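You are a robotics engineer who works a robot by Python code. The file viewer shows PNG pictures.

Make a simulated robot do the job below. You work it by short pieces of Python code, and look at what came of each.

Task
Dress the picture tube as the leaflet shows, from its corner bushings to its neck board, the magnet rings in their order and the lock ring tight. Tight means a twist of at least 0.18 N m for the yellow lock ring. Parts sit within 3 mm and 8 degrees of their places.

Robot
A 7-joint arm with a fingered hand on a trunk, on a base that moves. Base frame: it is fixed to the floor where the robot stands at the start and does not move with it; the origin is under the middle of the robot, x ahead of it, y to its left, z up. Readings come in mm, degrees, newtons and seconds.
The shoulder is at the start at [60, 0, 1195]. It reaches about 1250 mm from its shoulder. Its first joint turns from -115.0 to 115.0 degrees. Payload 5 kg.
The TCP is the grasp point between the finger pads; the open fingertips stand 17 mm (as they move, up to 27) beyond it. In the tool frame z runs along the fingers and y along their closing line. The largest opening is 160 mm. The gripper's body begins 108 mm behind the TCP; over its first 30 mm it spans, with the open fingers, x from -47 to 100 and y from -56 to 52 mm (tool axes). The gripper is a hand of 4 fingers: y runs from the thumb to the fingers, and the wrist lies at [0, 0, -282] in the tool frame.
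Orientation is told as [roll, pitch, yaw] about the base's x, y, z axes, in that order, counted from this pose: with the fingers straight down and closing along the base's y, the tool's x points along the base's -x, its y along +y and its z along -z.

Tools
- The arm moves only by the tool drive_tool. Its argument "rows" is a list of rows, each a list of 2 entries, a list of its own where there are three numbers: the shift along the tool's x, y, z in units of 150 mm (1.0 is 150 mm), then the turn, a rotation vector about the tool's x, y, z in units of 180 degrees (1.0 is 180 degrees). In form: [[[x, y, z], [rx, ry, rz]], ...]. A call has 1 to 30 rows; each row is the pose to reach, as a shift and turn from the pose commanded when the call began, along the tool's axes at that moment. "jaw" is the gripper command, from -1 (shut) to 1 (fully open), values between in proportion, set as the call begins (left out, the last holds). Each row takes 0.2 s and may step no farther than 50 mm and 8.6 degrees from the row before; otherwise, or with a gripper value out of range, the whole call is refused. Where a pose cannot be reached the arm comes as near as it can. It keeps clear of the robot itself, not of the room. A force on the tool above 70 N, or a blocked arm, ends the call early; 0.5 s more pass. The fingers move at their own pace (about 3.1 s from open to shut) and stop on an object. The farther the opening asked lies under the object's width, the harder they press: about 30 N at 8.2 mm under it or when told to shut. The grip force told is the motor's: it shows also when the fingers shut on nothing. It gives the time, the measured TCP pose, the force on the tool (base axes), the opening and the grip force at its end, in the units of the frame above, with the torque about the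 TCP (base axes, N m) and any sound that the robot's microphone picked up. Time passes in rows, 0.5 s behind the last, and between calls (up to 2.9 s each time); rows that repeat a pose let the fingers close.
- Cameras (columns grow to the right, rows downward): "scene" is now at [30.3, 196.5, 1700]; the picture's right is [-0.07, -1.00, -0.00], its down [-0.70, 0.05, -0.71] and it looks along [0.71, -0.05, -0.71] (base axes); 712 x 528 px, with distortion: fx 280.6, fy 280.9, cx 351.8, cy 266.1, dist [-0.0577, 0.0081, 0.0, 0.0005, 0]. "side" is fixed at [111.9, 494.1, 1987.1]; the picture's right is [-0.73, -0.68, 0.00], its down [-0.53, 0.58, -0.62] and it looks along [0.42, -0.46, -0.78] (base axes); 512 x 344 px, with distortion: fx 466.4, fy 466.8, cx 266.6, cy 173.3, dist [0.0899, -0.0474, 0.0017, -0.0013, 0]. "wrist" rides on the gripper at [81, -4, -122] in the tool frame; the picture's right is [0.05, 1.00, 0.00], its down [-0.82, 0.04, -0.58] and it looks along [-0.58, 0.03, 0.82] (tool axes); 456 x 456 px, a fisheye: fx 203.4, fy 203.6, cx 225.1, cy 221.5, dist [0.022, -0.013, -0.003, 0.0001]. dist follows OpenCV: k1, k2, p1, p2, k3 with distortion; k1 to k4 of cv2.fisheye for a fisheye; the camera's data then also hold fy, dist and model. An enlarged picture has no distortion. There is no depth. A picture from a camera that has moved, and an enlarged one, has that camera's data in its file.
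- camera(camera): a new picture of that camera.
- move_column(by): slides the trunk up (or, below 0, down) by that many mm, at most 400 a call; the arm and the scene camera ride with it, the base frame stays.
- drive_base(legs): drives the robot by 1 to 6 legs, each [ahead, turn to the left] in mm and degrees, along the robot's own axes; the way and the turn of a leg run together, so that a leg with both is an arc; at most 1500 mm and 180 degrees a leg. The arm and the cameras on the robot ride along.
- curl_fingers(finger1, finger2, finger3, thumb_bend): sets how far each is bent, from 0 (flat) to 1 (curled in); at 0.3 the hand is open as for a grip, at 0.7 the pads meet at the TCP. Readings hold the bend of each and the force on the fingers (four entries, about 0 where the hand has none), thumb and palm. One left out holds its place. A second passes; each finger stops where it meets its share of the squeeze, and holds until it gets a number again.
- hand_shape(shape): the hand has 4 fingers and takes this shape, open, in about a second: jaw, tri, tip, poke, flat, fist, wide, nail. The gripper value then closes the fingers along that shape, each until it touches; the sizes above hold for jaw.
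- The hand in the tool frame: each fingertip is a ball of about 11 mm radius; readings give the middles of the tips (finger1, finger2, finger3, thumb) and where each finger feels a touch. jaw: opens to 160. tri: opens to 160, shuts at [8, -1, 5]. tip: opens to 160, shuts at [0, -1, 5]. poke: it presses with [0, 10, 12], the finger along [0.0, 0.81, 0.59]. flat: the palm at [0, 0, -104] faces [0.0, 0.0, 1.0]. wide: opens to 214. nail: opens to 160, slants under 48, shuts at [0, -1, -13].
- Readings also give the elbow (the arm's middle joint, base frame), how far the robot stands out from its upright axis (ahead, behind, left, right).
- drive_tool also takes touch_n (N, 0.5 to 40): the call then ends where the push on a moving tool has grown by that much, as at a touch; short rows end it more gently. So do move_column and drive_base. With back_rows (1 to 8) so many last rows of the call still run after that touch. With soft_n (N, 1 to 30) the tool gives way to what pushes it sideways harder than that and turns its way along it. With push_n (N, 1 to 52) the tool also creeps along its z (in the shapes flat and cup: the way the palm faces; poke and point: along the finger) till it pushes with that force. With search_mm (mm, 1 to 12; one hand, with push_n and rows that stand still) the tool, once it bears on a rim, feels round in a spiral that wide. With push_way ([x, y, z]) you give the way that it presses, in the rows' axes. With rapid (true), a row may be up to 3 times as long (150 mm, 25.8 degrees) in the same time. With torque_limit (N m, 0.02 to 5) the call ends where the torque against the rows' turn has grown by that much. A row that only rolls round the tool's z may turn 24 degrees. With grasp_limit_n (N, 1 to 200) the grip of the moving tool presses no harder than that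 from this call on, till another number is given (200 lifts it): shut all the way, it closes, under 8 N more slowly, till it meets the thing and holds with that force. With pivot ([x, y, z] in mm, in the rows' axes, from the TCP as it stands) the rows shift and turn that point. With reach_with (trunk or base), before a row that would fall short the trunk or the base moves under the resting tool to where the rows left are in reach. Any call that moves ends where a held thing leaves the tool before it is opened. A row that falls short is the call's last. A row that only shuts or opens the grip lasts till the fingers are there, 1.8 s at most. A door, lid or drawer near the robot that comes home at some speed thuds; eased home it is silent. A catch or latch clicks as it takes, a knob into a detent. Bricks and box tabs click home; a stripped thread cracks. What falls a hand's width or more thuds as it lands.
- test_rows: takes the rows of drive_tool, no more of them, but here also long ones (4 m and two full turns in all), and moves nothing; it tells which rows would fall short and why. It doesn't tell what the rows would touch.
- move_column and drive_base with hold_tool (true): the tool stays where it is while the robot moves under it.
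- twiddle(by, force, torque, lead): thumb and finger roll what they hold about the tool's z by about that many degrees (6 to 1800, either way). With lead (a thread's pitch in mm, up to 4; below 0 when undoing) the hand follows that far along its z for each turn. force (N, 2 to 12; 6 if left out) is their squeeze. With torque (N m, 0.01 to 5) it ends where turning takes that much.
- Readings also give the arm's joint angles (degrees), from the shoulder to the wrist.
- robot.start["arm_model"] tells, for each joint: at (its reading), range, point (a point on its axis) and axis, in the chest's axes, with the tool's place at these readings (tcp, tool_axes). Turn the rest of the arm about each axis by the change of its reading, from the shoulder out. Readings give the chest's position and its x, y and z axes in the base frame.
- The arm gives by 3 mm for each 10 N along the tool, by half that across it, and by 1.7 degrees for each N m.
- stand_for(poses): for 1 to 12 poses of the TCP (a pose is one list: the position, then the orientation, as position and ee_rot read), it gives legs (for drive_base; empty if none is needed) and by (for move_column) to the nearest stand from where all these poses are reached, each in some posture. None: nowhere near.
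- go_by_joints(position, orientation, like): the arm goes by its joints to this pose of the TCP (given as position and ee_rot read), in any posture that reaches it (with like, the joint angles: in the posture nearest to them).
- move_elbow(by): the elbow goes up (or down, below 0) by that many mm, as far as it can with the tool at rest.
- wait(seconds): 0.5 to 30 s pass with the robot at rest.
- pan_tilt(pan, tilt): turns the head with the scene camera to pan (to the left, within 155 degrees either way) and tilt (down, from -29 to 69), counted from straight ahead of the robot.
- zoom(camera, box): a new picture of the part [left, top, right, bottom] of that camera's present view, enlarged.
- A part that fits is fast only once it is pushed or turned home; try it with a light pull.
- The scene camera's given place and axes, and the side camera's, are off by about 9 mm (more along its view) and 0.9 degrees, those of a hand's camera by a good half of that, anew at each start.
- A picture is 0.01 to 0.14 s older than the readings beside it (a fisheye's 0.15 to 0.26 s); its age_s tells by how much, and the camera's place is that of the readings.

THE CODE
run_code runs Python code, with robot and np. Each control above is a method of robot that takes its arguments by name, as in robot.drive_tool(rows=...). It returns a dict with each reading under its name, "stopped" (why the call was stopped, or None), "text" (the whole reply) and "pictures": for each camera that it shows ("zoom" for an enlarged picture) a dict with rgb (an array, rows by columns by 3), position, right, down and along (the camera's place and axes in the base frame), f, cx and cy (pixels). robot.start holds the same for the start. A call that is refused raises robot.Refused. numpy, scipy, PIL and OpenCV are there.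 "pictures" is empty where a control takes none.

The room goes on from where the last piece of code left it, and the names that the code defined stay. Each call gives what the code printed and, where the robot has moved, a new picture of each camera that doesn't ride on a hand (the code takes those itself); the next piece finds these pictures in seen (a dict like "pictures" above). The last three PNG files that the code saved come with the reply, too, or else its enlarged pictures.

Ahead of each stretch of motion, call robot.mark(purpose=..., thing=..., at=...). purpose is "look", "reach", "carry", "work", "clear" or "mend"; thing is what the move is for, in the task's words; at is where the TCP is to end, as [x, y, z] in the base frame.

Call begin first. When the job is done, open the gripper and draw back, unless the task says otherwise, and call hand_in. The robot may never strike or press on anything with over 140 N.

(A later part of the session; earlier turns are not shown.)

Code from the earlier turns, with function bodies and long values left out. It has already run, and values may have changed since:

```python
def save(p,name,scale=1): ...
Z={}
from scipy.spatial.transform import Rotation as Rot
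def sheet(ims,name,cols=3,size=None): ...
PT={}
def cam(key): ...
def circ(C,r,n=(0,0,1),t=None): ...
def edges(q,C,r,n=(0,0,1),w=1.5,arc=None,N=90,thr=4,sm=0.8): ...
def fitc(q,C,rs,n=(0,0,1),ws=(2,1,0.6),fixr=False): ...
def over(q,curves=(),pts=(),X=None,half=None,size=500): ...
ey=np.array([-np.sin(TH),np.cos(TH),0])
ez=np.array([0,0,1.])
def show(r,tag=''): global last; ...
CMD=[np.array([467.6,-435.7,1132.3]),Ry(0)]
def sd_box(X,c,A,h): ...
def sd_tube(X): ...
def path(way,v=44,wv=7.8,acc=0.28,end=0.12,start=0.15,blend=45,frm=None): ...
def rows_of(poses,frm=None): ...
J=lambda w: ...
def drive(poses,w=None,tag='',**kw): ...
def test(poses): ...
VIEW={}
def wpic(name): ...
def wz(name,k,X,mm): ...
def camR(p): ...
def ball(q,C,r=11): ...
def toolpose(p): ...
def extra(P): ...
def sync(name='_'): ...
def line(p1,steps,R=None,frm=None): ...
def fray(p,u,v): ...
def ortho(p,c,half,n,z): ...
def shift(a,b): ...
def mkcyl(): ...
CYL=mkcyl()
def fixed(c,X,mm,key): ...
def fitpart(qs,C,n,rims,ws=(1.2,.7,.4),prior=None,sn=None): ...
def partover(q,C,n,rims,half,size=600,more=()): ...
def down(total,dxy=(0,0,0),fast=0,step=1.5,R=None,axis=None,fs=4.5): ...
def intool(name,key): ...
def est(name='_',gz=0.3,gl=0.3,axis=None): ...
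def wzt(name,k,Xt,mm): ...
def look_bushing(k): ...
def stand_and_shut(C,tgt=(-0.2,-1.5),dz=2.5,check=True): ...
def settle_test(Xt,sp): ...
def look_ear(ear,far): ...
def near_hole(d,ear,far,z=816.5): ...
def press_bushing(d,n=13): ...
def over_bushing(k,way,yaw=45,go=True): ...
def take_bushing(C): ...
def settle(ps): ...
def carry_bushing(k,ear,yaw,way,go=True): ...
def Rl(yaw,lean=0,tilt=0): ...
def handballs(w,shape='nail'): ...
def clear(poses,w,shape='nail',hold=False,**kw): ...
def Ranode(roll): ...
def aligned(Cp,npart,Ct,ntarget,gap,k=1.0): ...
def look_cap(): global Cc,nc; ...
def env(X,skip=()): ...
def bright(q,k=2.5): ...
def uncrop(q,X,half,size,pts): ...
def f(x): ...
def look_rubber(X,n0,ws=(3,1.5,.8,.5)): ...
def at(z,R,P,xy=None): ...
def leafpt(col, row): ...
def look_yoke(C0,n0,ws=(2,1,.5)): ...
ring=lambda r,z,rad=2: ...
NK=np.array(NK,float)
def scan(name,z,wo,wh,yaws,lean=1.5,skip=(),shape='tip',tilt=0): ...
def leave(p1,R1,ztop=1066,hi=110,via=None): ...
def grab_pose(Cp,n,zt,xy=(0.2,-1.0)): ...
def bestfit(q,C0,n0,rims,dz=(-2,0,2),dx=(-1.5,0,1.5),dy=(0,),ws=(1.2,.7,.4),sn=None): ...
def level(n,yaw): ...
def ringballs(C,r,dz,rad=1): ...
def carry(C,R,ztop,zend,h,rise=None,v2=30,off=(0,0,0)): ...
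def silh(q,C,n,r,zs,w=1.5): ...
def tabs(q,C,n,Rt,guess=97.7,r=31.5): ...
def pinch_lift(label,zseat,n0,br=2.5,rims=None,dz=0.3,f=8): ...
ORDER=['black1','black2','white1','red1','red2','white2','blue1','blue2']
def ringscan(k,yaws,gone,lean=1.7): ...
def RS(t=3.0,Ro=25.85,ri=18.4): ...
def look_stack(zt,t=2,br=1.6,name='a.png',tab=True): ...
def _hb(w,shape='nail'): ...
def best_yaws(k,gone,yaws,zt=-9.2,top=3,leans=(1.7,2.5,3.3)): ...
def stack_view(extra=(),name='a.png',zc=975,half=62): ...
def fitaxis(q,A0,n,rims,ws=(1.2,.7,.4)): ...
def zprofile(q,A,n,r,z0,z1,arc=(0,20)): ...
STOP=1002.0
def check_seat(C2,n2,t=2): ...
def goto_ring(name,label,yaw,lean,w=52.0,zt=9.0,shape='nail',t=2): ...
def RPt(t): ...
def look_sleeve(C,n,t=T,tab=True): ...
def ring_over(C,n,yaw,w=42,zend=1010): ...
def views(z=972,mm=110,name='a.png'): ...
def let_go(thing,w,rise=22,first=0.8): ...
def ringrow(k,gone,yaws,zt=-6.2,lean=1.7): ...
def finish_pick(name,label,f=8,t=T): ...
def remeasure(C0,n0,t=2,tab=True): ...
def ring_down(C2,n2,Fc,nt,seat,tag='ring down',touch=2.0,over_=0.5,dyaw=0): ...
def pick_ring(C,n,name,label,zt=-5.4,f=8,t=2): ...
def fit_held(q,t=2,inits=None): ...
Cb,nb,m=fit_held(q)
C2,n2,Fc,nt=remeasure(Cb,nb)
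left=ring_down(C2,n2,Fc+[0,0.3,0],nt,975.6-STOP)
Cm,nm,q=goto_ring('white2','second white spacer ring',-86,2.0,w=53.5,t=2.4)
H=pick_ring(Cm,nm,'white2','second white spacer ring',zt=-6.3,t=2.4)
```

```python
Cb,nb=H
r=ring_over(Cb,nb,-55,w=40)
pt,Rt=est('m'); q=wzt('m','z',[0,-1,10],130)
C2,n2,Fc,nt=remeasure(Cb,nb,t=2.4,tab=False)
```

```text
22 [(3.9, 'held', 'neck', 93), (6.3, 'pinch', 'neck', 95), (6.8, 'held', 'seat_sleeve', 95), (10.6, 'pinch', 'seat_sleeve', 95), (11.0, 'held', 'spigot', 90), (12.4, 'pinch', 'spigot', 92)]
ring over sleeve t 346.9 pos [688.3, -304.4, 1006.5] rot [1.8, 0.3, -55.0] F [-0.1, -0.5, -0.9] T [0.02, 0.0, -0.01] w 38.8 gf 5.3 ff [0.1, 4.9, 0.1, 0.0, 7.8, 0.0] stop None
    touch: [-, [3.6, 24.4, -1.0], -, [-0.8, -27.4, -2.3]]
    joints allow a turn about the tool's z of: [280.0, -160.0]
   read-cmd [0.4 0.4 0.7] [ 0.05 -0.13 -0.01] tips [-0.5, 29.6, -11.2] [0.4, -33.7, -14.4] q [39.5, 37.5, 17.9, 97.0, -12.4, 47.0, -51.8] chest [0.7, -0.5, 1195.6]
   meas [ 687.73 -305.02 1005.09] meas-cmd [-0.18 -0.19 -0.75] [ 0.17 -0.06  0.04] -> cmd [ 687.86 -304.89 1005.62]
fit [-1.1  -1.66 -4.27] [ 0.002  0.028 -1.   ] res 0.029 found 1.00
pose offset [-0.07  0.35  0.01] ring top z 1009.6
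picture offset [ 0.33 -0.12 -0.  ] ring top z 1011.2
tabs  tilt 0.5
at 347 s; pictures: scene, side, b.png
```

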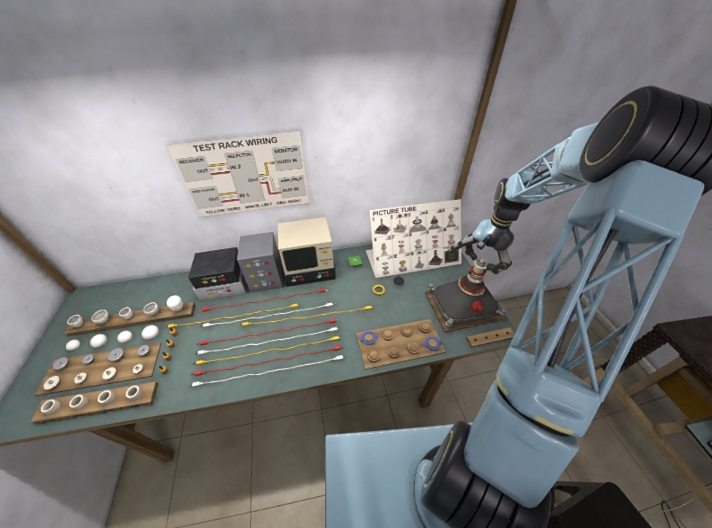

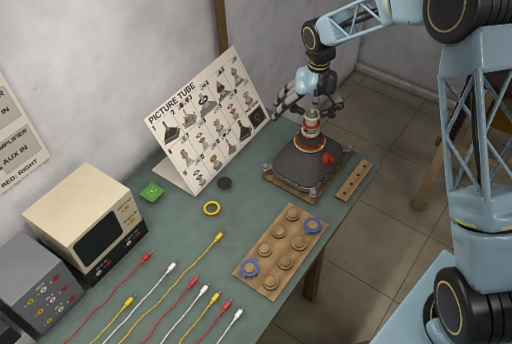

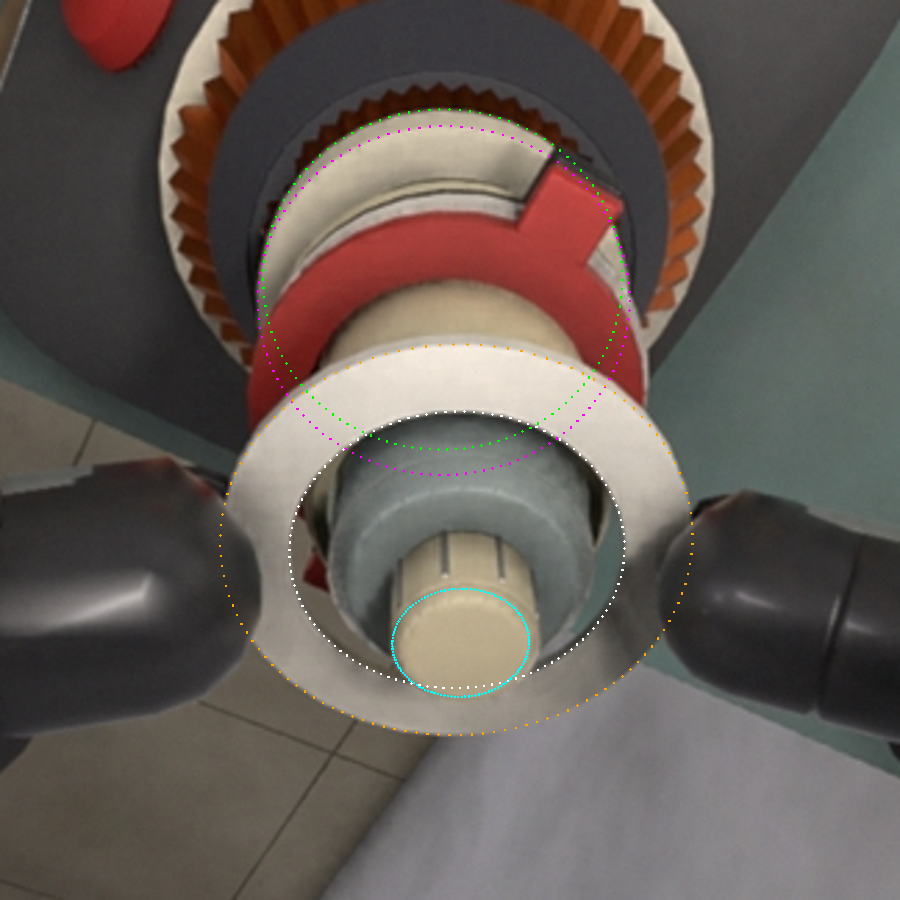

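```python
left=ring_down(C2,n2,Fc+[0,0.3,0],nt,978.6-STOP)
assert left<10
r=let_go('second white spacer ring',58,first=0.3); est('m'); views(name='c.png')
CYL['seat_rings']=(NK,26.2,963,979)
Cm,nm,q=goto_ring('blue1','first blue magnet ring',-44,1.9,w=53.5,t=2)
H=pick_ring(Cm,nm,'blue1','first blue magnet ring',zt=-6.8,t=2)
```

```text
ring down t 350.0 pos [688.8, -303.3, 976.8] rot [1.5, 0.0, -55.1] F [1.0, 0.8, 0.5] T [0.0, 0.06, 0.01] w 38.5 gf 5.1 ff [0.0, 5.0, 0.0, 0.0, 8.8, 0.0] stop stopped in row 13: the force on the tool changed by as much as was asked; the commanded pose now lies on the row's line, as far along as the tool got
    touch: [-, [3.1, 22.7, -1.9], -, [-0.7, -27.4, -2.9]]
    joints allow a turn about the tool's z of: [280.0, -160.0]
    stopped in row 13: the force on the tool changed by as much as was asked; the commanded pose now lies on the row's line, as far along as the tool got
   read-cmd [0.8 1.3 4.3] [ 0.11  0.02 -0.11] tips [-0.3, 29.1, -12.0] [0.4, -33.7, -14.4] q [38.5, 39.5, 16.8, 97.8, -13.5, 44.1, -50.7] chest [0.7, -0.4, 1195.6]
   meas [ 688.19 -304.11  975.  ] meas-cmd [0.17 0.47 2.52] [ 0.07  0.09 -0.03] -> cmd [ 688.08 -304.43  975.  ]
went 30.6 of 32.6
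let go t 352.9 pos [687.7, -304.0, 998.1] rot [1.5, 0.1, -54.9] F [0.0, -0.9, -0.4] T [0.02, 0.02, -0.01] w 57.4 gf 0.2 ff [0.0, 0.1, 0.0, 0.1, 0.0, 0.0] stop None
    joints allow a turn about the tool's z of: [280.0, -160.0]
   read-cmd [-0.4  0.4  1.1] [0.17 0.06 0.09] tips [-0.3, 40.5, -5.7] [0.0, -41.7, -6.5] q [38.9, 37.8, 17.3, 97.5, -12.9, 45.9, -51.3] chest [0.6, -0.4, 1195.6]
   meas [ 687.69 -304.97  997.02] meas-cmd [-0.38 -0.54  0.02] [0.15 0.01 0.09] -> cmd [ 687.96 -304.59  997.01]
19 [(12.5, 'pinch', 'neck', 0), (13.4, 'pinch', 'blue1', 100), (17.2, 'pinch', 'seat_sleeve', 0)]
to blue1 t 356.9 pos [564.4, 97.0, 789.4] rot [2.1, 0.0, -43.8] F [0.1, 0.3, 0.5] T [-0.01, 0.0, -0.02] w 52.9 gf 0.0 ff [0.0, 0.0, 0.0, 0.0, 0.0, 0.0] stop None
    joints allow a turn about the tool's z of: [280.0, -200.0]
   read-cmd [0.5 1.4 2.1] [ 0.14 -0.14  0.2 ] tips [0.0, 37.4, -8.2] [-0.5, -39.3, -10.1] q [-4.5, 45.4, 6.4, 125.1, -22.1, 8.8, -15.4] chest [0.6, -0.3, 1195.7]
   meas [563.97  95.92 788.23] meas-cmd [0.09 0.3  0.92] [ 0.16 -0.13  0.17] -> cmd [563.91  95.71 787.58]
fit [-0.05 -1.13  9.33] [ 0.005  0.041 -0.999] res 0.040 found 0.79
exp [-0.1  -1.14  9.58] world [563.4  95.2 778.5] tabs [97.6 97.5]
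down to ring t 358.3 pos [564.0, 96.4, 771.6] rot [2.1, 0.1, -43.8] F [0.3, 0.2, -0.5] T [0.0, -0.02, 0.01] w 52.9 gf 0.0 ff [0.0, 0.0, 0.1, 0.1, 0.0, 0.1] stop None
    joints allow a turn about the tool's z of: [280.0, -200.0]
   read-cmd [0.2 0.9 0.2] [ 0.18 -0.04  0.17] tips [0.0, 37.4, -8.2] [-0.5, -39.3, -10.1] q [-5.3, 47.3, 5.5, 124.4, -22.2, 7.3, -15.1] chest [0.7, -0.2, 1195.6]
   meas [564.05  96.56 770.62] meas-cmd [ 0.23  1.02 -0.82] [ 0.17 -0.02  0.16] -> cmd [563.89  95.85 771.2 ]
fit [ 0.63 -1.24 -6.07] [ 0.006  0.041 -0.999] res 0.037 found 0.81
pinch t 359.6 pos [563.7, 97.0, 771.9] rot [2.0, 0.1, -43.7] F [0.4, -0.3, 2.4] T [0.0, -0.04, -0.01] w 45.0 gf 4.6 ff [0.1, 5.0, 0.1, 0.0, 3.9, 0.0] stop None
    mean force: [-0.05, -0.03, 0.8]
    touch: [-, [-0.6, 24.4, -4.5], -, [1.3, -25.4, -8.7]]
    joints allow a turn about the tool's z of: [280.0, -200.0]
   read-cmd [-0.2  1.2  0.7] [0.08 0.03 0.23] tips [-0.2, 30.7, -12.3] [0.6, -36.0, -12.7] q [-5.3, 47.2, 5.5, 124.5, -22.2, 7.3, -15.2] chest [0.5, -0.3, 1195.7]
lift t 361.3 pos [563.8, 97.0, 796.8] rot [2.0, 0.1, -43.8] F [-0.2, 0.2, -0.7] T [0.03, 0.02, 0.02] w 38.2 gf 7.7 ff [0.0, 7.4, 0.0, 0.0, 6.7, 0.0] stop None
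    touch: [-, [-4.9, 25.5, 0.4], -, [0.2, -25.0, -9.7]]
    joints allow a turn about the tool's z of: [270.0, -200.0]
   read-cmd [-0.1  1.2 -0.4] [0.08 0.03 0.13] tips [0.4, 29.5, -10.1] [0.0, -34.1, -14.1] q [-4.1, 44.2, 7.0, 125.4, -21.9, 9.7, -15.6] chest [0.6, -0.2, 1195.7]
   meas [563.81  96.44 796.46] meas-cmd [-0.08  0.59 -0.74] [0.05 0.03 0.17] -> cmd [563.86  96.02 796.97]
held [ 0.63 -0.02 -6.67] [ 0.118  0.16  -0.98 ] res 0.055 found 0.78
tabs [95.8 95.6]
at 361 s; pictures: scene, side, c.png, b.png, a.png
```

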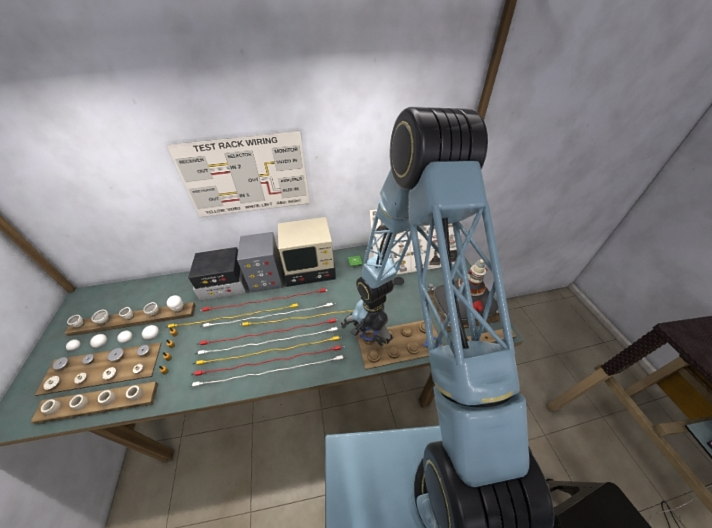

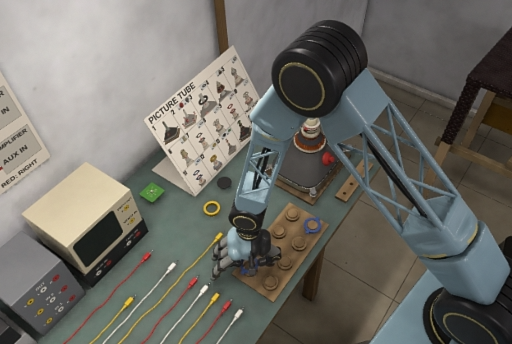

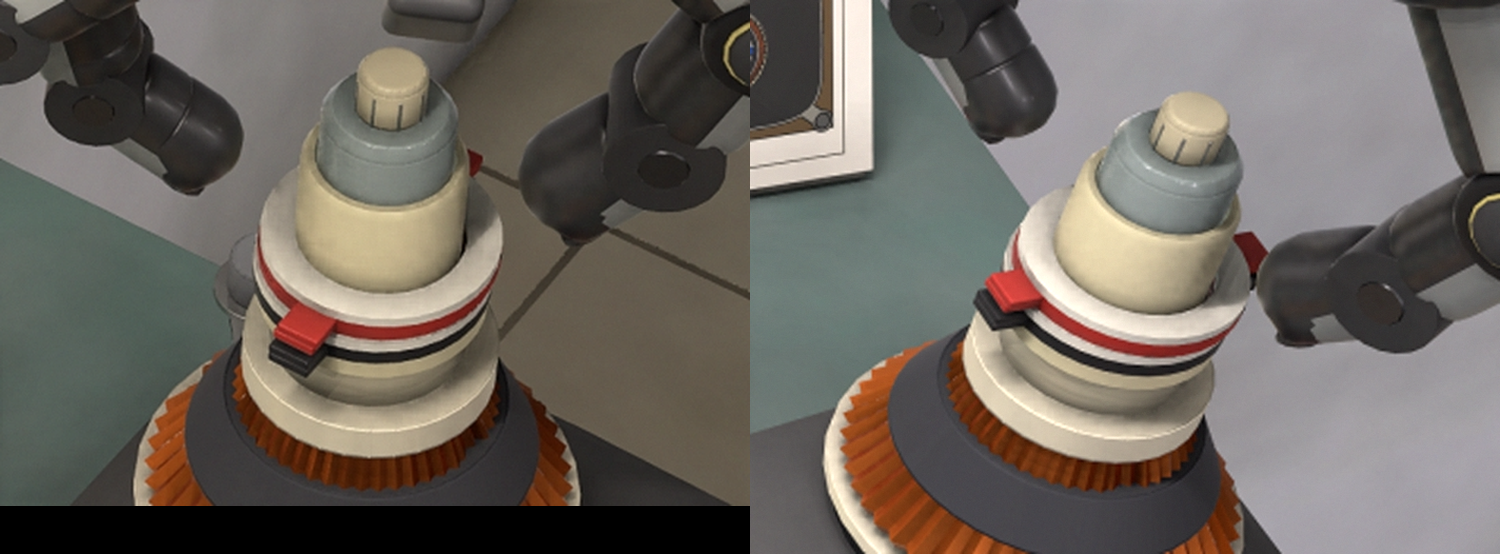

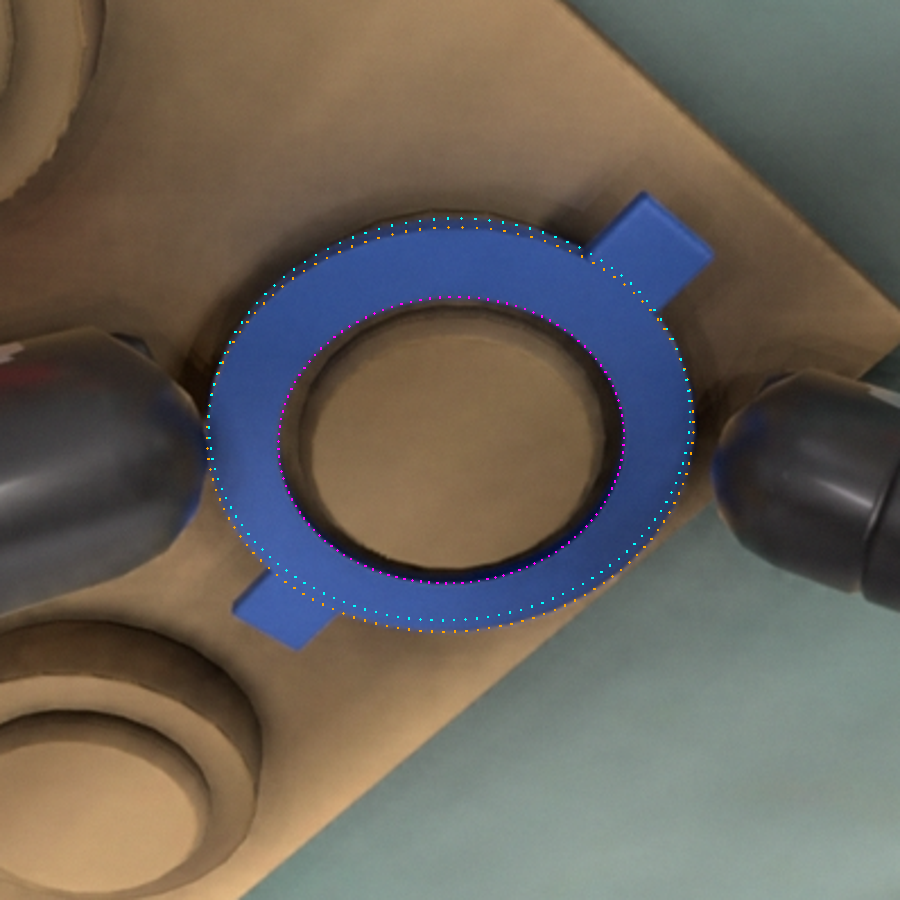

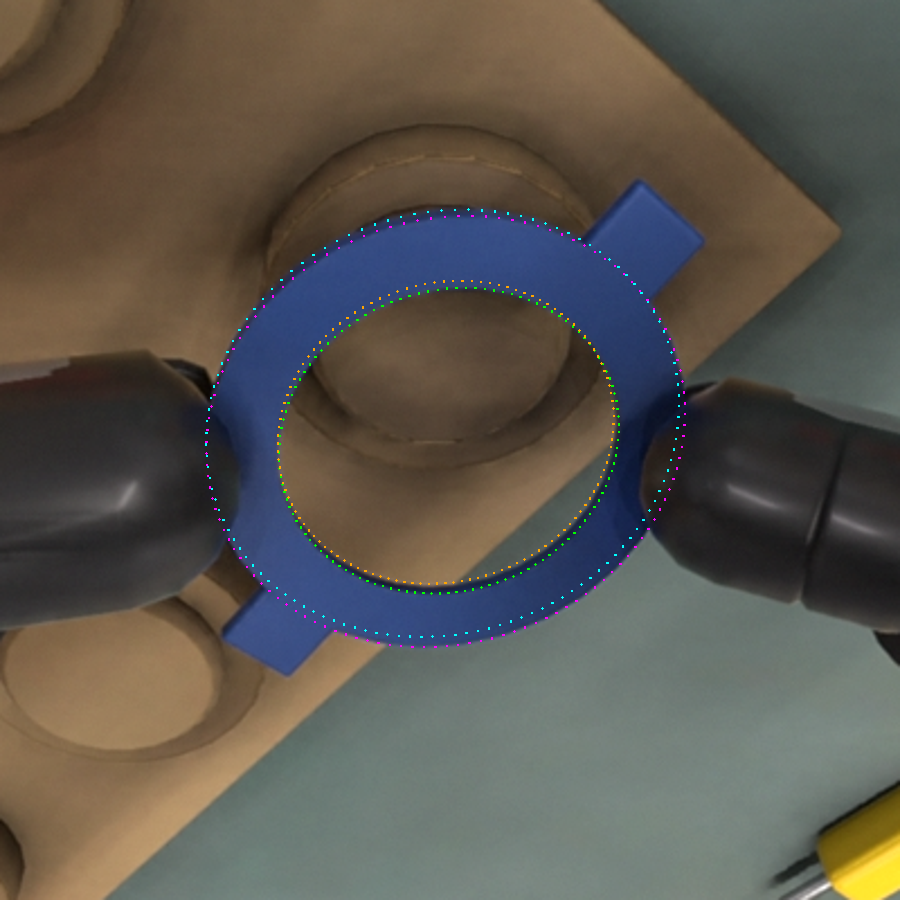

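```python
r=show(robot.wait(seconds=2.5),'wait')
pt,Rt=est('m',gz=0,gl=0); q=wzt('m','z',[0,-1,-8],100)
Cb,nb,m=fit_held(q,2,inits=((H[0],H[1]),([0,-1.5,-4],[0,.03,-1]),([0,-1.5,-4],[.1,.04,-1]),([0,0,-4],[0,.05,-1]))); print(tabs(q,Cb,nb,Rt))
over(bright(q,3),[],[],np.array([2,24,-3.]),16,700).save('b.png')
```

```text
wait t 363.8 pos [563.8, 97.0, 796.8] rot [2.0, 0.0, -43.8] F [-0.5, 0.3, 0.3] T [-0.02, -0.03, 0.0] w 28.7 gf 0.1 ff [0.0, 0.1, 0.0, 0.1, 0.0, 0.0] stop None
    mean force: [-0.15, 0.01, 0.04]
   meas [563.76  96.44 796.46] meas-cmd [-0.1   0.42 -0.52] [ 0.   -0.01  0.13] -> cmd [563.86  96.02 796.97]
held [  6.93  -1.66 -15.16] [-0.106  0.074 -0.992] res 0.131 found 0.28
[104.7 100.8]
at 364 s; pictures: scene, side, a.png, b.png
```

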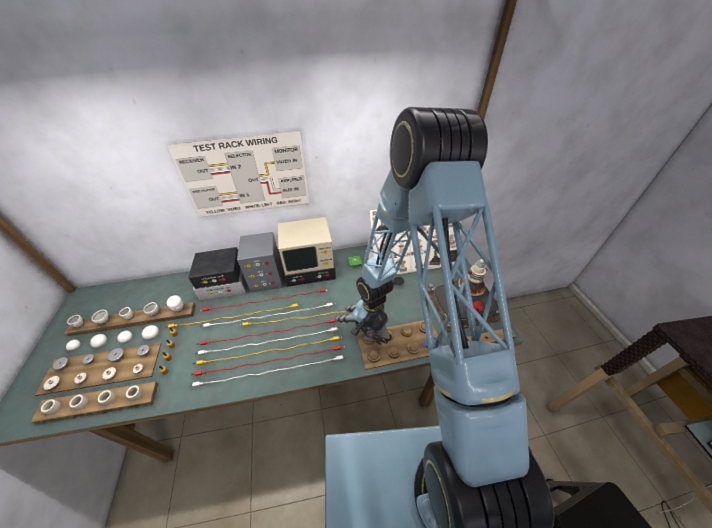

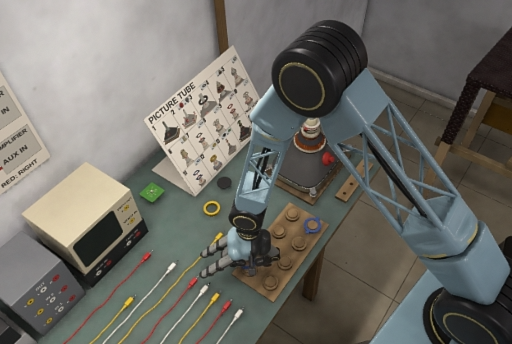

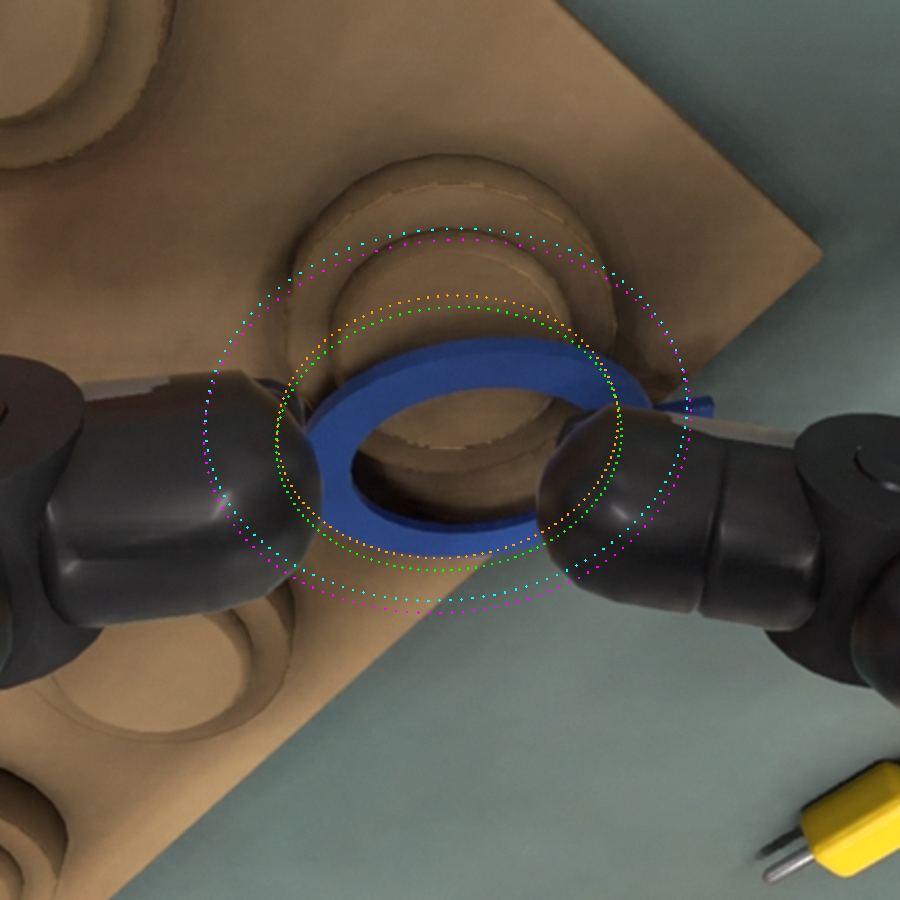

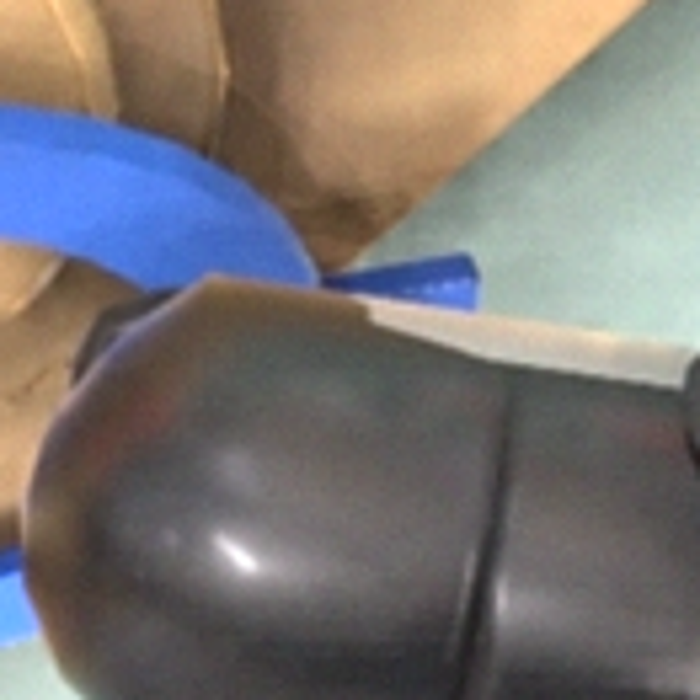

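```python
print(last['text'])
X=PT['blue1']
fixed('side',X,150,'d_b'); fixed('scene',X,150,'s_b'); sheet([bright(Z['d_b'],1.6),bright(Z['s_b'],1.6)],'c.png',size=750)
pt,Rt=est('m',gz=0,gl=0); q=wzt('m','z',[-8,0,22],130); save(bright(q,1.5),'a.png',2)
```

```text
time_s: 363.8
position: [563.8, 97.0, 796.8]
ee_rot: [2.0, 0.0, -43.8]
ft_force: [-0.5, 0.3, 0.3]
mean force: [-0.15, 0.01, 0.04]
torque: [-0.02, -0.03, 0.0]
grip_width: 28.7
grip_force: 0.1
shape: nail
bend: [0.27, 0.72, 0.27, 0.52]
finger forces: [0.0, 0.1, 0.0, 0.1, 0.0, 0.0]
fingertips: [[29.1, 95.1, 3.6], [0.1, 18.0, -15.0], [-30.0, 95.1, 3.5], [0.2, -27.8, -15.5]]
joint angles: [-4.1, 44.2, 7.0, 125.4, -21.9, 9.6, -15.6]
elbow: [437.2, 33.7, 1522.4]
trunk travel left (down, up): [-550.0, 440.0]
robot x, y, heading: [1.1, -0.0, 0.3]
stands out: [668.0, 310.0, 350.0, 350.0]
chest position: [0.6, -0.2, 1195.7]
chest axes: [[1.0, 0.0, -0.0001], [0.0, 1.0, -0.0001], [0.0001, 0.0001, 1.0]]
head pan, tilt: [-4.1, 44.9]
   meas [563.76  96.44 796.46] meas-cmd [-0.1   0.42 -0.52] [ 0.   -0.01  0.11] -> cmd [563.86  96.02 796.97]
at 365 s; pictures: c.png, a.png
```

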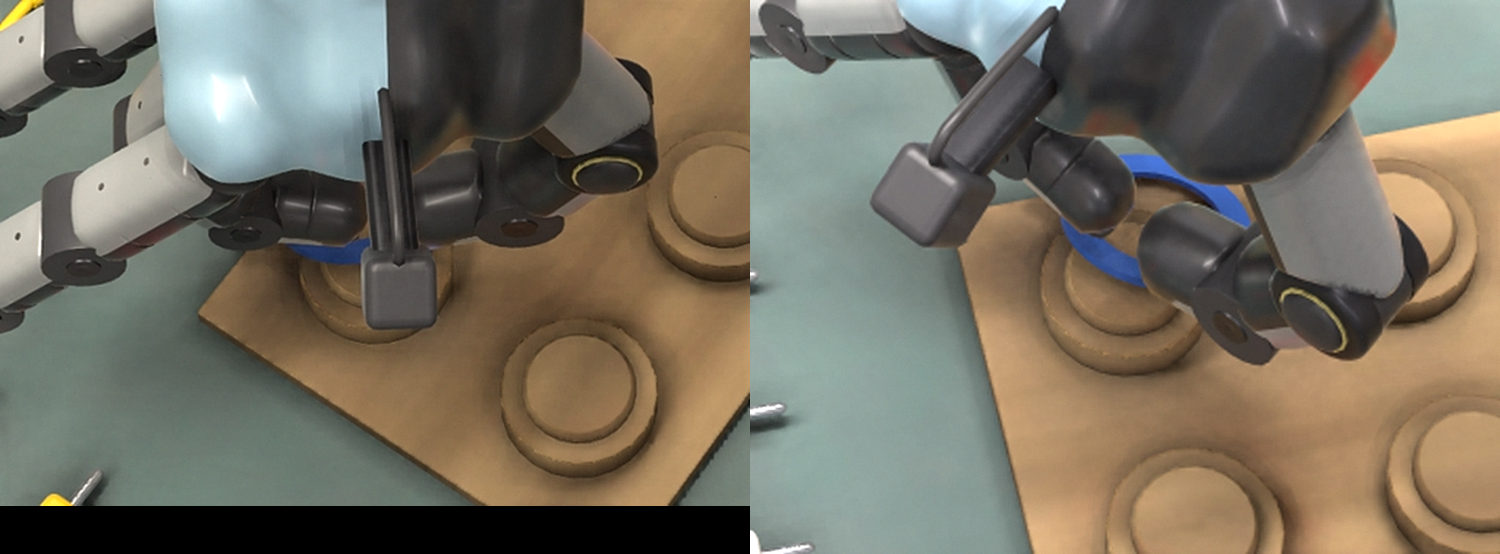

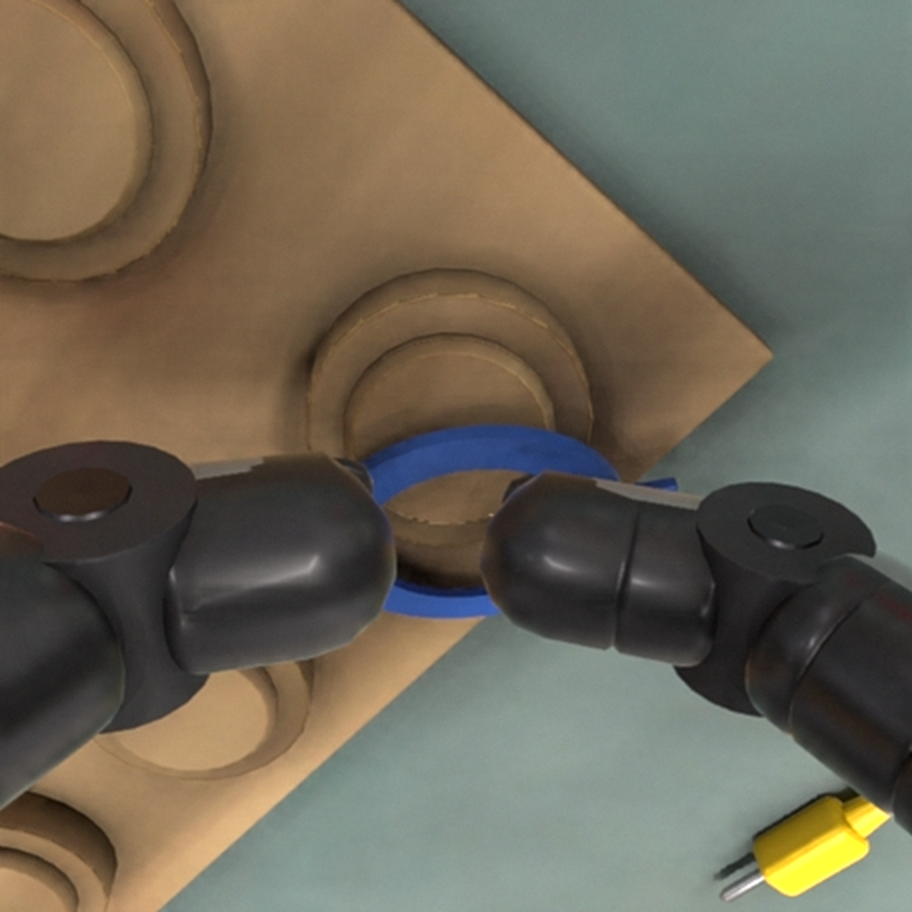

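```python
robot.mark(purpose='mend',thing='first blue magnet ring',at=(CMD[0]+[0,0,20]).round().tolist())
r=drive(settle(line(CMD[0]+[0,0,20],[4,6,5,3,2])),w=62,tag='open, rise')
pt,Rt=est('m'); q=wzt('m','z',[-12,0,42],120); save(bright(q,1.5),'a.png',2)
fixed('side',X+[8,-8,0],120,'d_b'); fixed('scene',X+[8,-8,0],120,'s_b'); sheet([bright(Z['d_b'],1.6),bright(Z['s_b'],1.6)],'c.png',size=750)
```

```text
open, rise t 366.5 pos [564.6, 95.6, 819.0] rot [2.0, 0.0, -43.8] F [0.1, -0.2, 0.0] T [0.0, 0.01, 0.01] w 61.8 gf 0.0 ff [0.1, 0.0, 0.1, 0.0, 0.1, 0.0] stop None
    joints allow a turn about the tool's z of: [270.0, -200.0]
   read-cmd [ 0.7 -0.4  2. ] [-0.   -0.04  0.05] tips [0.0, 40.8, -1.2] [-0.2, -44.2, -3.0] q [-2.9, 41.9, 8.3, 125.9, -21.6, 11.6, -16.0] chest [0.6, -0.2, 1195.7]
   meas [564.69  95.36 817.82] meas-cmd [ 0.83 -0.66  0.85] [ 0.02 -0.04  0.11] -> cmd [564.11  95.83 817.23]
at 367 s; pictures: scene, side, a.png, c.png
```

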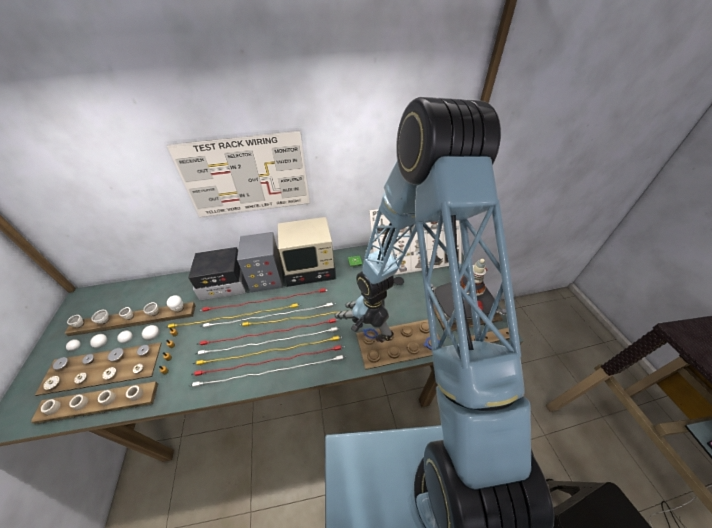

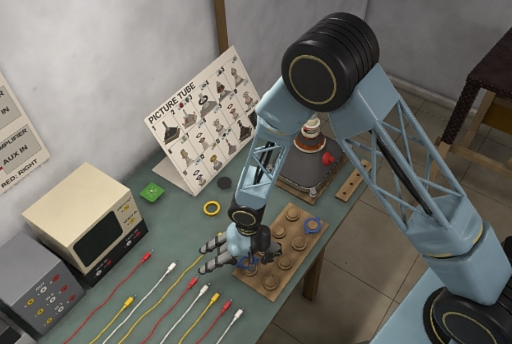

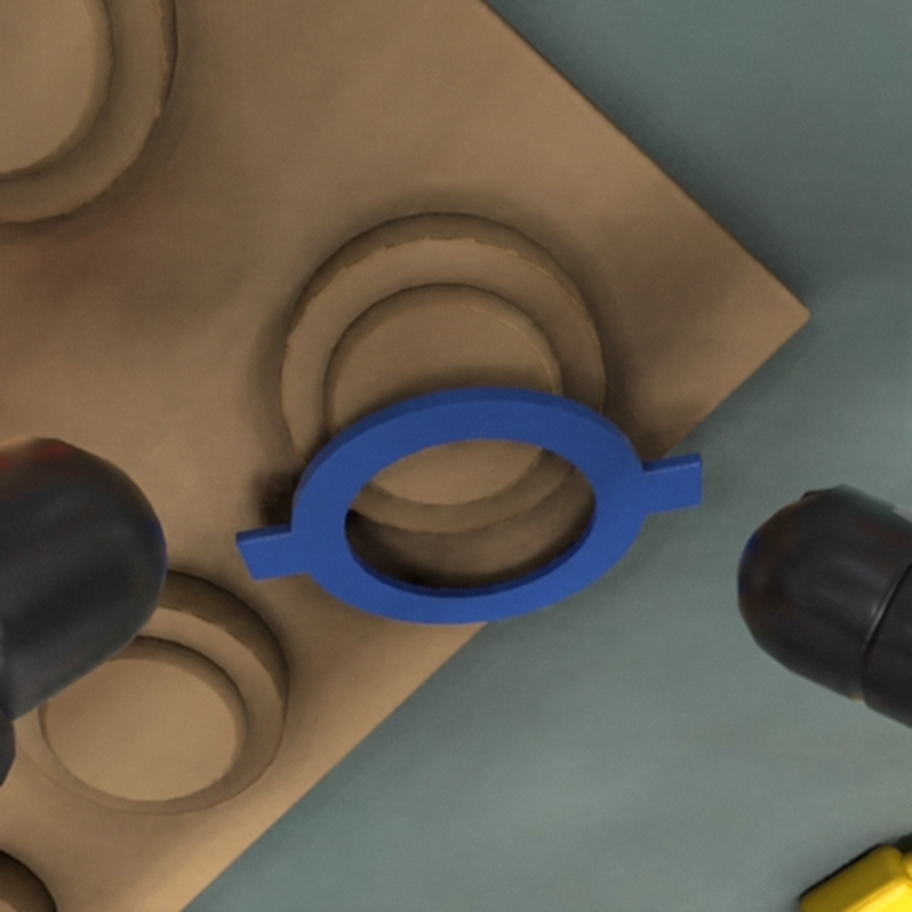

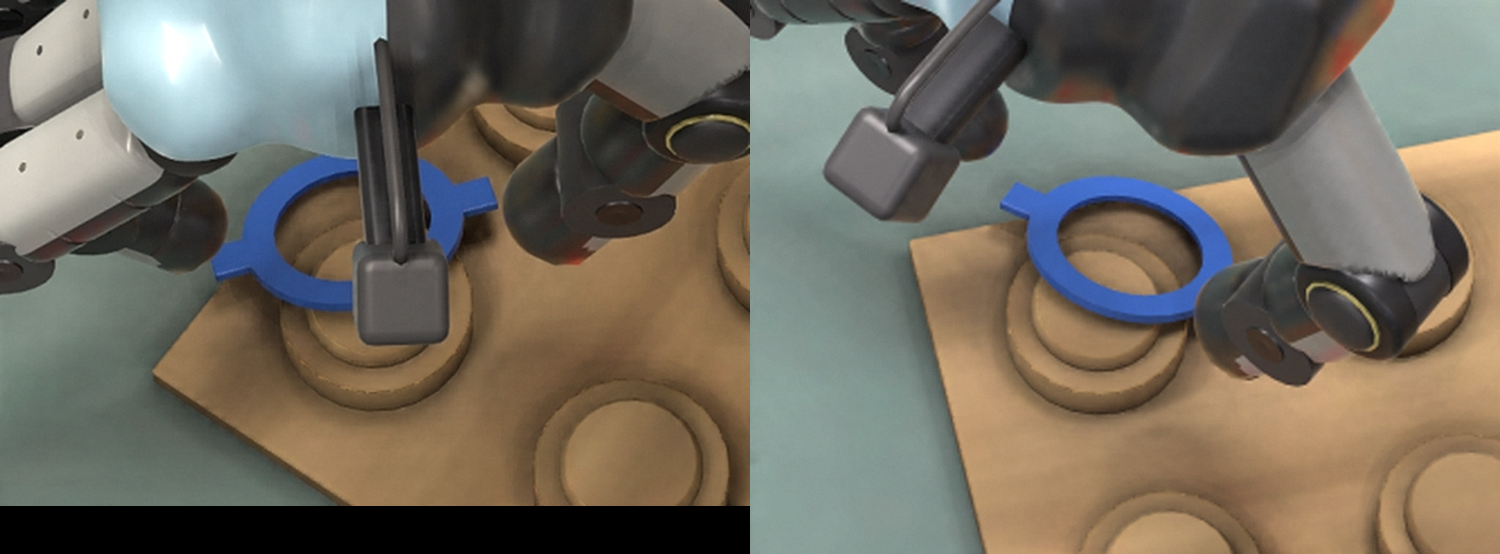

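```python
pt,Rt=VIEW['m']['tool']; nt=Rt.T@ez
def ray(q,u,v):
    d=np.array(q['along'])+np.array(q['right'])*(u-q['cx'])/q['f']+np.array(q['down'])*(v-q['cy'])/q['f']; return d/np.linalg.norm(d)
def onplane(q,u,v,P,n): d=ray(q,u,v); return q['position']+d*((P-q['position'])@n)/(d@n)
P0=Rt.T@(np.array([564,96,777.])-pt); C0=onplane(q,470/2-.25,510/2-.25,P0,nt); print(C0)
best=None; rims=[(25.85,-2,(0,50)),(25.85,0,(180,50)),(18.4,0,(0,70)),(18.4,-2,(180,55))]
for a in (18,24,30):
  for b in (-.05,.03,.11):
    for dz in (-2,0,2):
        n0=np.array([-np.sin(np.radians(a)),b,-np.cos(np.radians(a))]); C,n,e=fitpart([q],onplane(q,470/2,510/2,P0+[0,0,dz],nt),n0,rims,ws=(2,1.2,.7,.4,.3))
        m=sum(len(edges(q,C+n*d_,r_,n,.4,arc,N=50,thr=12)) for r_,d_,arc in rims)/200; s=e/max(m,.05)**4
        if best is None or s<best[0]: best=(s,C,n,e,m)
_,Cf,nf,e,m=best; Wc=pt+Rt@Cf; Wn=Rt@nf; print(Cf,nf,e,m,'world',Wc,Wn,'tilt',np.degrees(np.arccos(Wn[2])))
t1=onplane(q,701/2,480/2,Cf,nf); t2=onplane(q,246/2,560/2,Cf,nf); print(np.linalg.norm(t1-t2),pt+Rt@t1,pt+Rt@t2); Wt=Rt@(t1-t2); Wt/=np.linalg.norm(Wt); print('tab dir',Wt,np.degrees(np.arctan2(Wt[1],Wt[0])))
Pc,rs,e,_=fitc(q,Rt.T@(np.array([563.5,95.2,778.2])-pt),[(16.2,0,(0,90)),(22,-2.4,(0,90))],nt,ws=(1.2,.7,.4)); print('pedestal',pt+Rt@Pc,rs,zprofile(q,Pc,nt,rs[1],982,1000))
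partover(bright(q,1.5),Cf,nf,rims,48,900,more=[circ(Pc,rs[0],nt),circ(Pc-nt*2.4,rs[1],nt)]).save('a.png')
sheet([over(bright(cam(k),1.6),[circ(Wc+[.85,.15,0],25.85,Wn),circ(Wc+[.85,.15,0],18.4,Wn)],[],Wc,45,700) for k in('d_b','s_b')],'c.png')
B=circ(Wc-Wn*2,25.85,Wn); print('low',B[np.argmin(B[:,2])],'high',B[np.argmax(B[:,2])])
```

```text
[-16.8508   2.1326  40.6115]
[-18.1018   2.2773  38.7273] [-0.3412  0.1138 -0.9331] 0.10297006961450204 1.0 world [579.9879  85.7503 778.8872] [ 0.303  -0.1778  0.9363] tilt 20.567707075936074
66.55151697047943 [596.6861 114.7587 778.9925] [562.3263  57.7637 779.2877]
tab dir [ 0.5163  0.8564 -0.0044] 58.91606173145694
pedestal [562.5669  95.6339 778.2   ] [np.float64(16.325582255897704), np.float64(21.61291462672586)] [(np.float64(987.5), 17, 47, 33), (np.float64(989.5), 7, 33, 38), (np.float64(996.3), 4, 49, 53), (np.float64(998.3), 17, 54, 67)]
low [600.0425  73.4999 767.9343] high [558.7214  98.712  786.0949]
at 367 s; pictures: a.png, c.png
```

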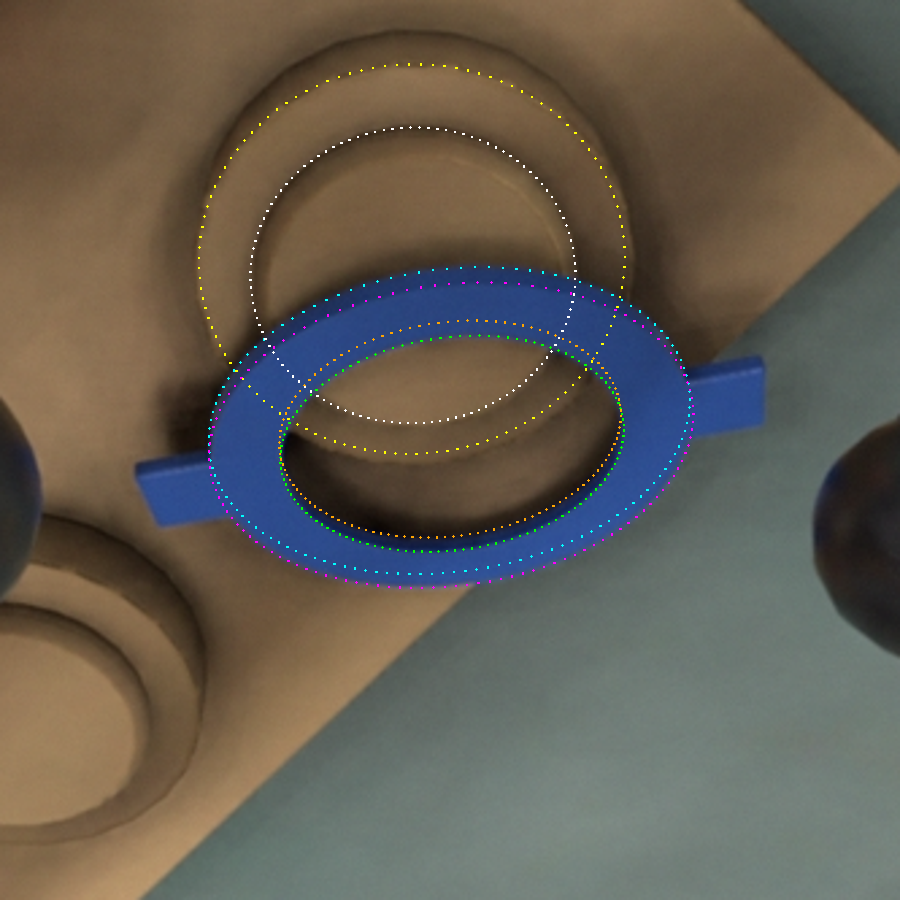

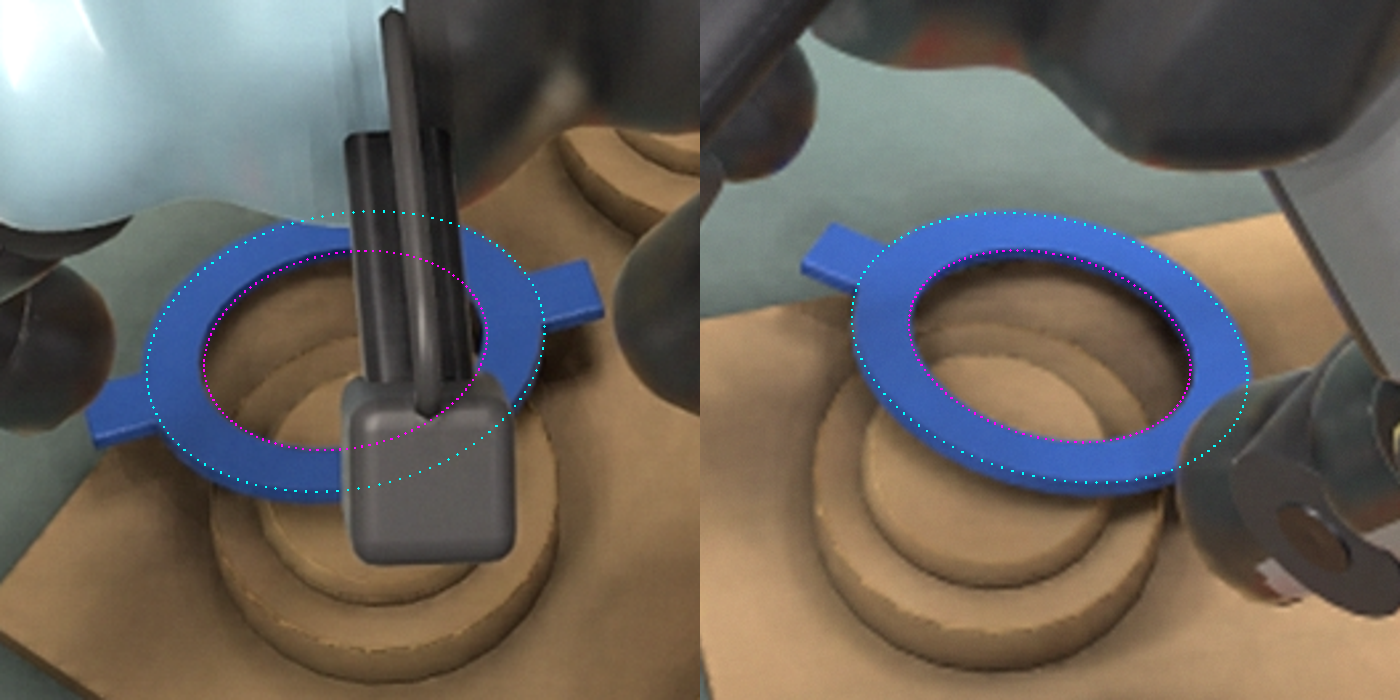

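```python
for k in ORDER: CYL['ped_'+k]=(PT[k]+[-1,-.3,0],21.7,758.7,776); CYL['pedb_'+k]=(PT[k]+[-1,-.3,0],16.3,758.7,781)
def tilted_pose(Wc,Wn,Wt,phi,zt=-7.0,ny_=-0.03):
    s=np.cross(Wt,Wn); s*=np.sign(-s[2]); t=np.cross(Wn,s); t*=np.sign(t@Wt)
    y=-(np.cos(np.radians(phi))*t+np.sin(np.radians(phi))*s); z=-Wn; R=np.stack([np.cross(y,z),y,z],1)
    nn=np.array([0,ny_,-1]); nn/=np.linalg.norm(nn); R=R@Rot.from_rotvec(np.cross(nn,[0,0,-1])).as_matrix()
    return Wc-R@np.array([0,-0.5,zt]),R
NAILS=[[x,y,z,0.8] for x in(-5,0,5) for y,z in((-32.7,4),(-28,1.5),(-22,-2),(32.5,4.5),(27,2),(22,-1))]+[[0,-39,-9.5,11.5],[0,37.3,-7.5,9.5]]
for phi in (28,32,36,40,45):
    p,R=tilted_pose(Wc,Wn,Wt,phi); print(phi,np.degrees(np.arctan2(R[1,1],R[0,1]))-90,(R.T@Wn).round(3),[x[:3] for x in clear((p,R),50,'nail',held=NAILS,skip=['blue1'],n=5)])
p,R=tilted_pose(Wc,Wn,Wt,35)
ps=settle(path([(np.array([580,90,828.]),None,20),(p+Wn*36,R,10),(p+Wn*17,R)],v=30,wv=8.2,end=.12))
fine=path([(np.array([580,90,828.]),None,20),(p+Wn*36,R,10),(p+Wn*17,R)],v=3,wv=3); print(len(ps),clear(fine,50,'nail',skip=['blue1'],n=3)); test(ps)
```

```text
28 -238.1105964108036 [ 0.   -0.03 -1.  ] [(-19.1, 'idle', 'pedb_white2'), (-16.4, 'idle', 'ped_white2'), (-5.4, 'idle', 'ringboard'), (-1.0, 'held', 'ped_blue1'), (-0.2, 'idle', 'pedb_red2')]
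32 -241.96209242527104 [-0.   -0.03 -1.  ] [(-19.0, 'idle', 'pedb_white2'), (-14.0, 'idle', 'ped_white2'), (-3.0, 'idle', 'ringboard'), (-1.0, 'held', 'pedb_blue1'), (-1.0, 'idle', 'pedb_red2')]
36 -245.84257266537173 [-0.   -0.03 -1.  ] [(-16.7, 'idle', 'pedb_white2'), (-11.7, 'idle', 'ped_white2'), (-2.2, 'held', 'pedb_blue1'), (-0.7, 'held', 'ped_blue1'), (-0.7, 'idle', 'ringboard')]
40 -249.75424658732277 [ 0.   -0.03 -1.  ] [(-12.0, 'idle', 'pedb_white2'), (-9.4, 'idle', 'ped_white2'), (-2.7, 'held', 'pedb_blue1'), (-0.9, 'held', 'ped_blue1'), (1.2, 'held', 'table')]
45 -254.69016678363246 [ 0.   -0.03 -1.  ] [(-6.1, 'idle', 'ped_white2'), (-4.1, 'idle', 'pedb_white2'), (-2.3, 'held', 'pedb_blue1'), (-0.3, 'held', 'ped_blue1'), (0.6, 'held', 'table')]
26 [(18.1, 'pinch', 'pedb_blue1', 62), (20.8, 'pinch', 'ped_blue1', 62), (22.4, 'idle', 'pedb_white2', 62)]
every row is in reach
fingertips at the last pose, as now bent (base frame): [[486.0, 3.0, 817.0], [546.0, 67.0, 798.0], [465.0, 56.0, 834.0], [623.0, 102.0, 784.0]]
at 367 s; pictures: scene, side
```

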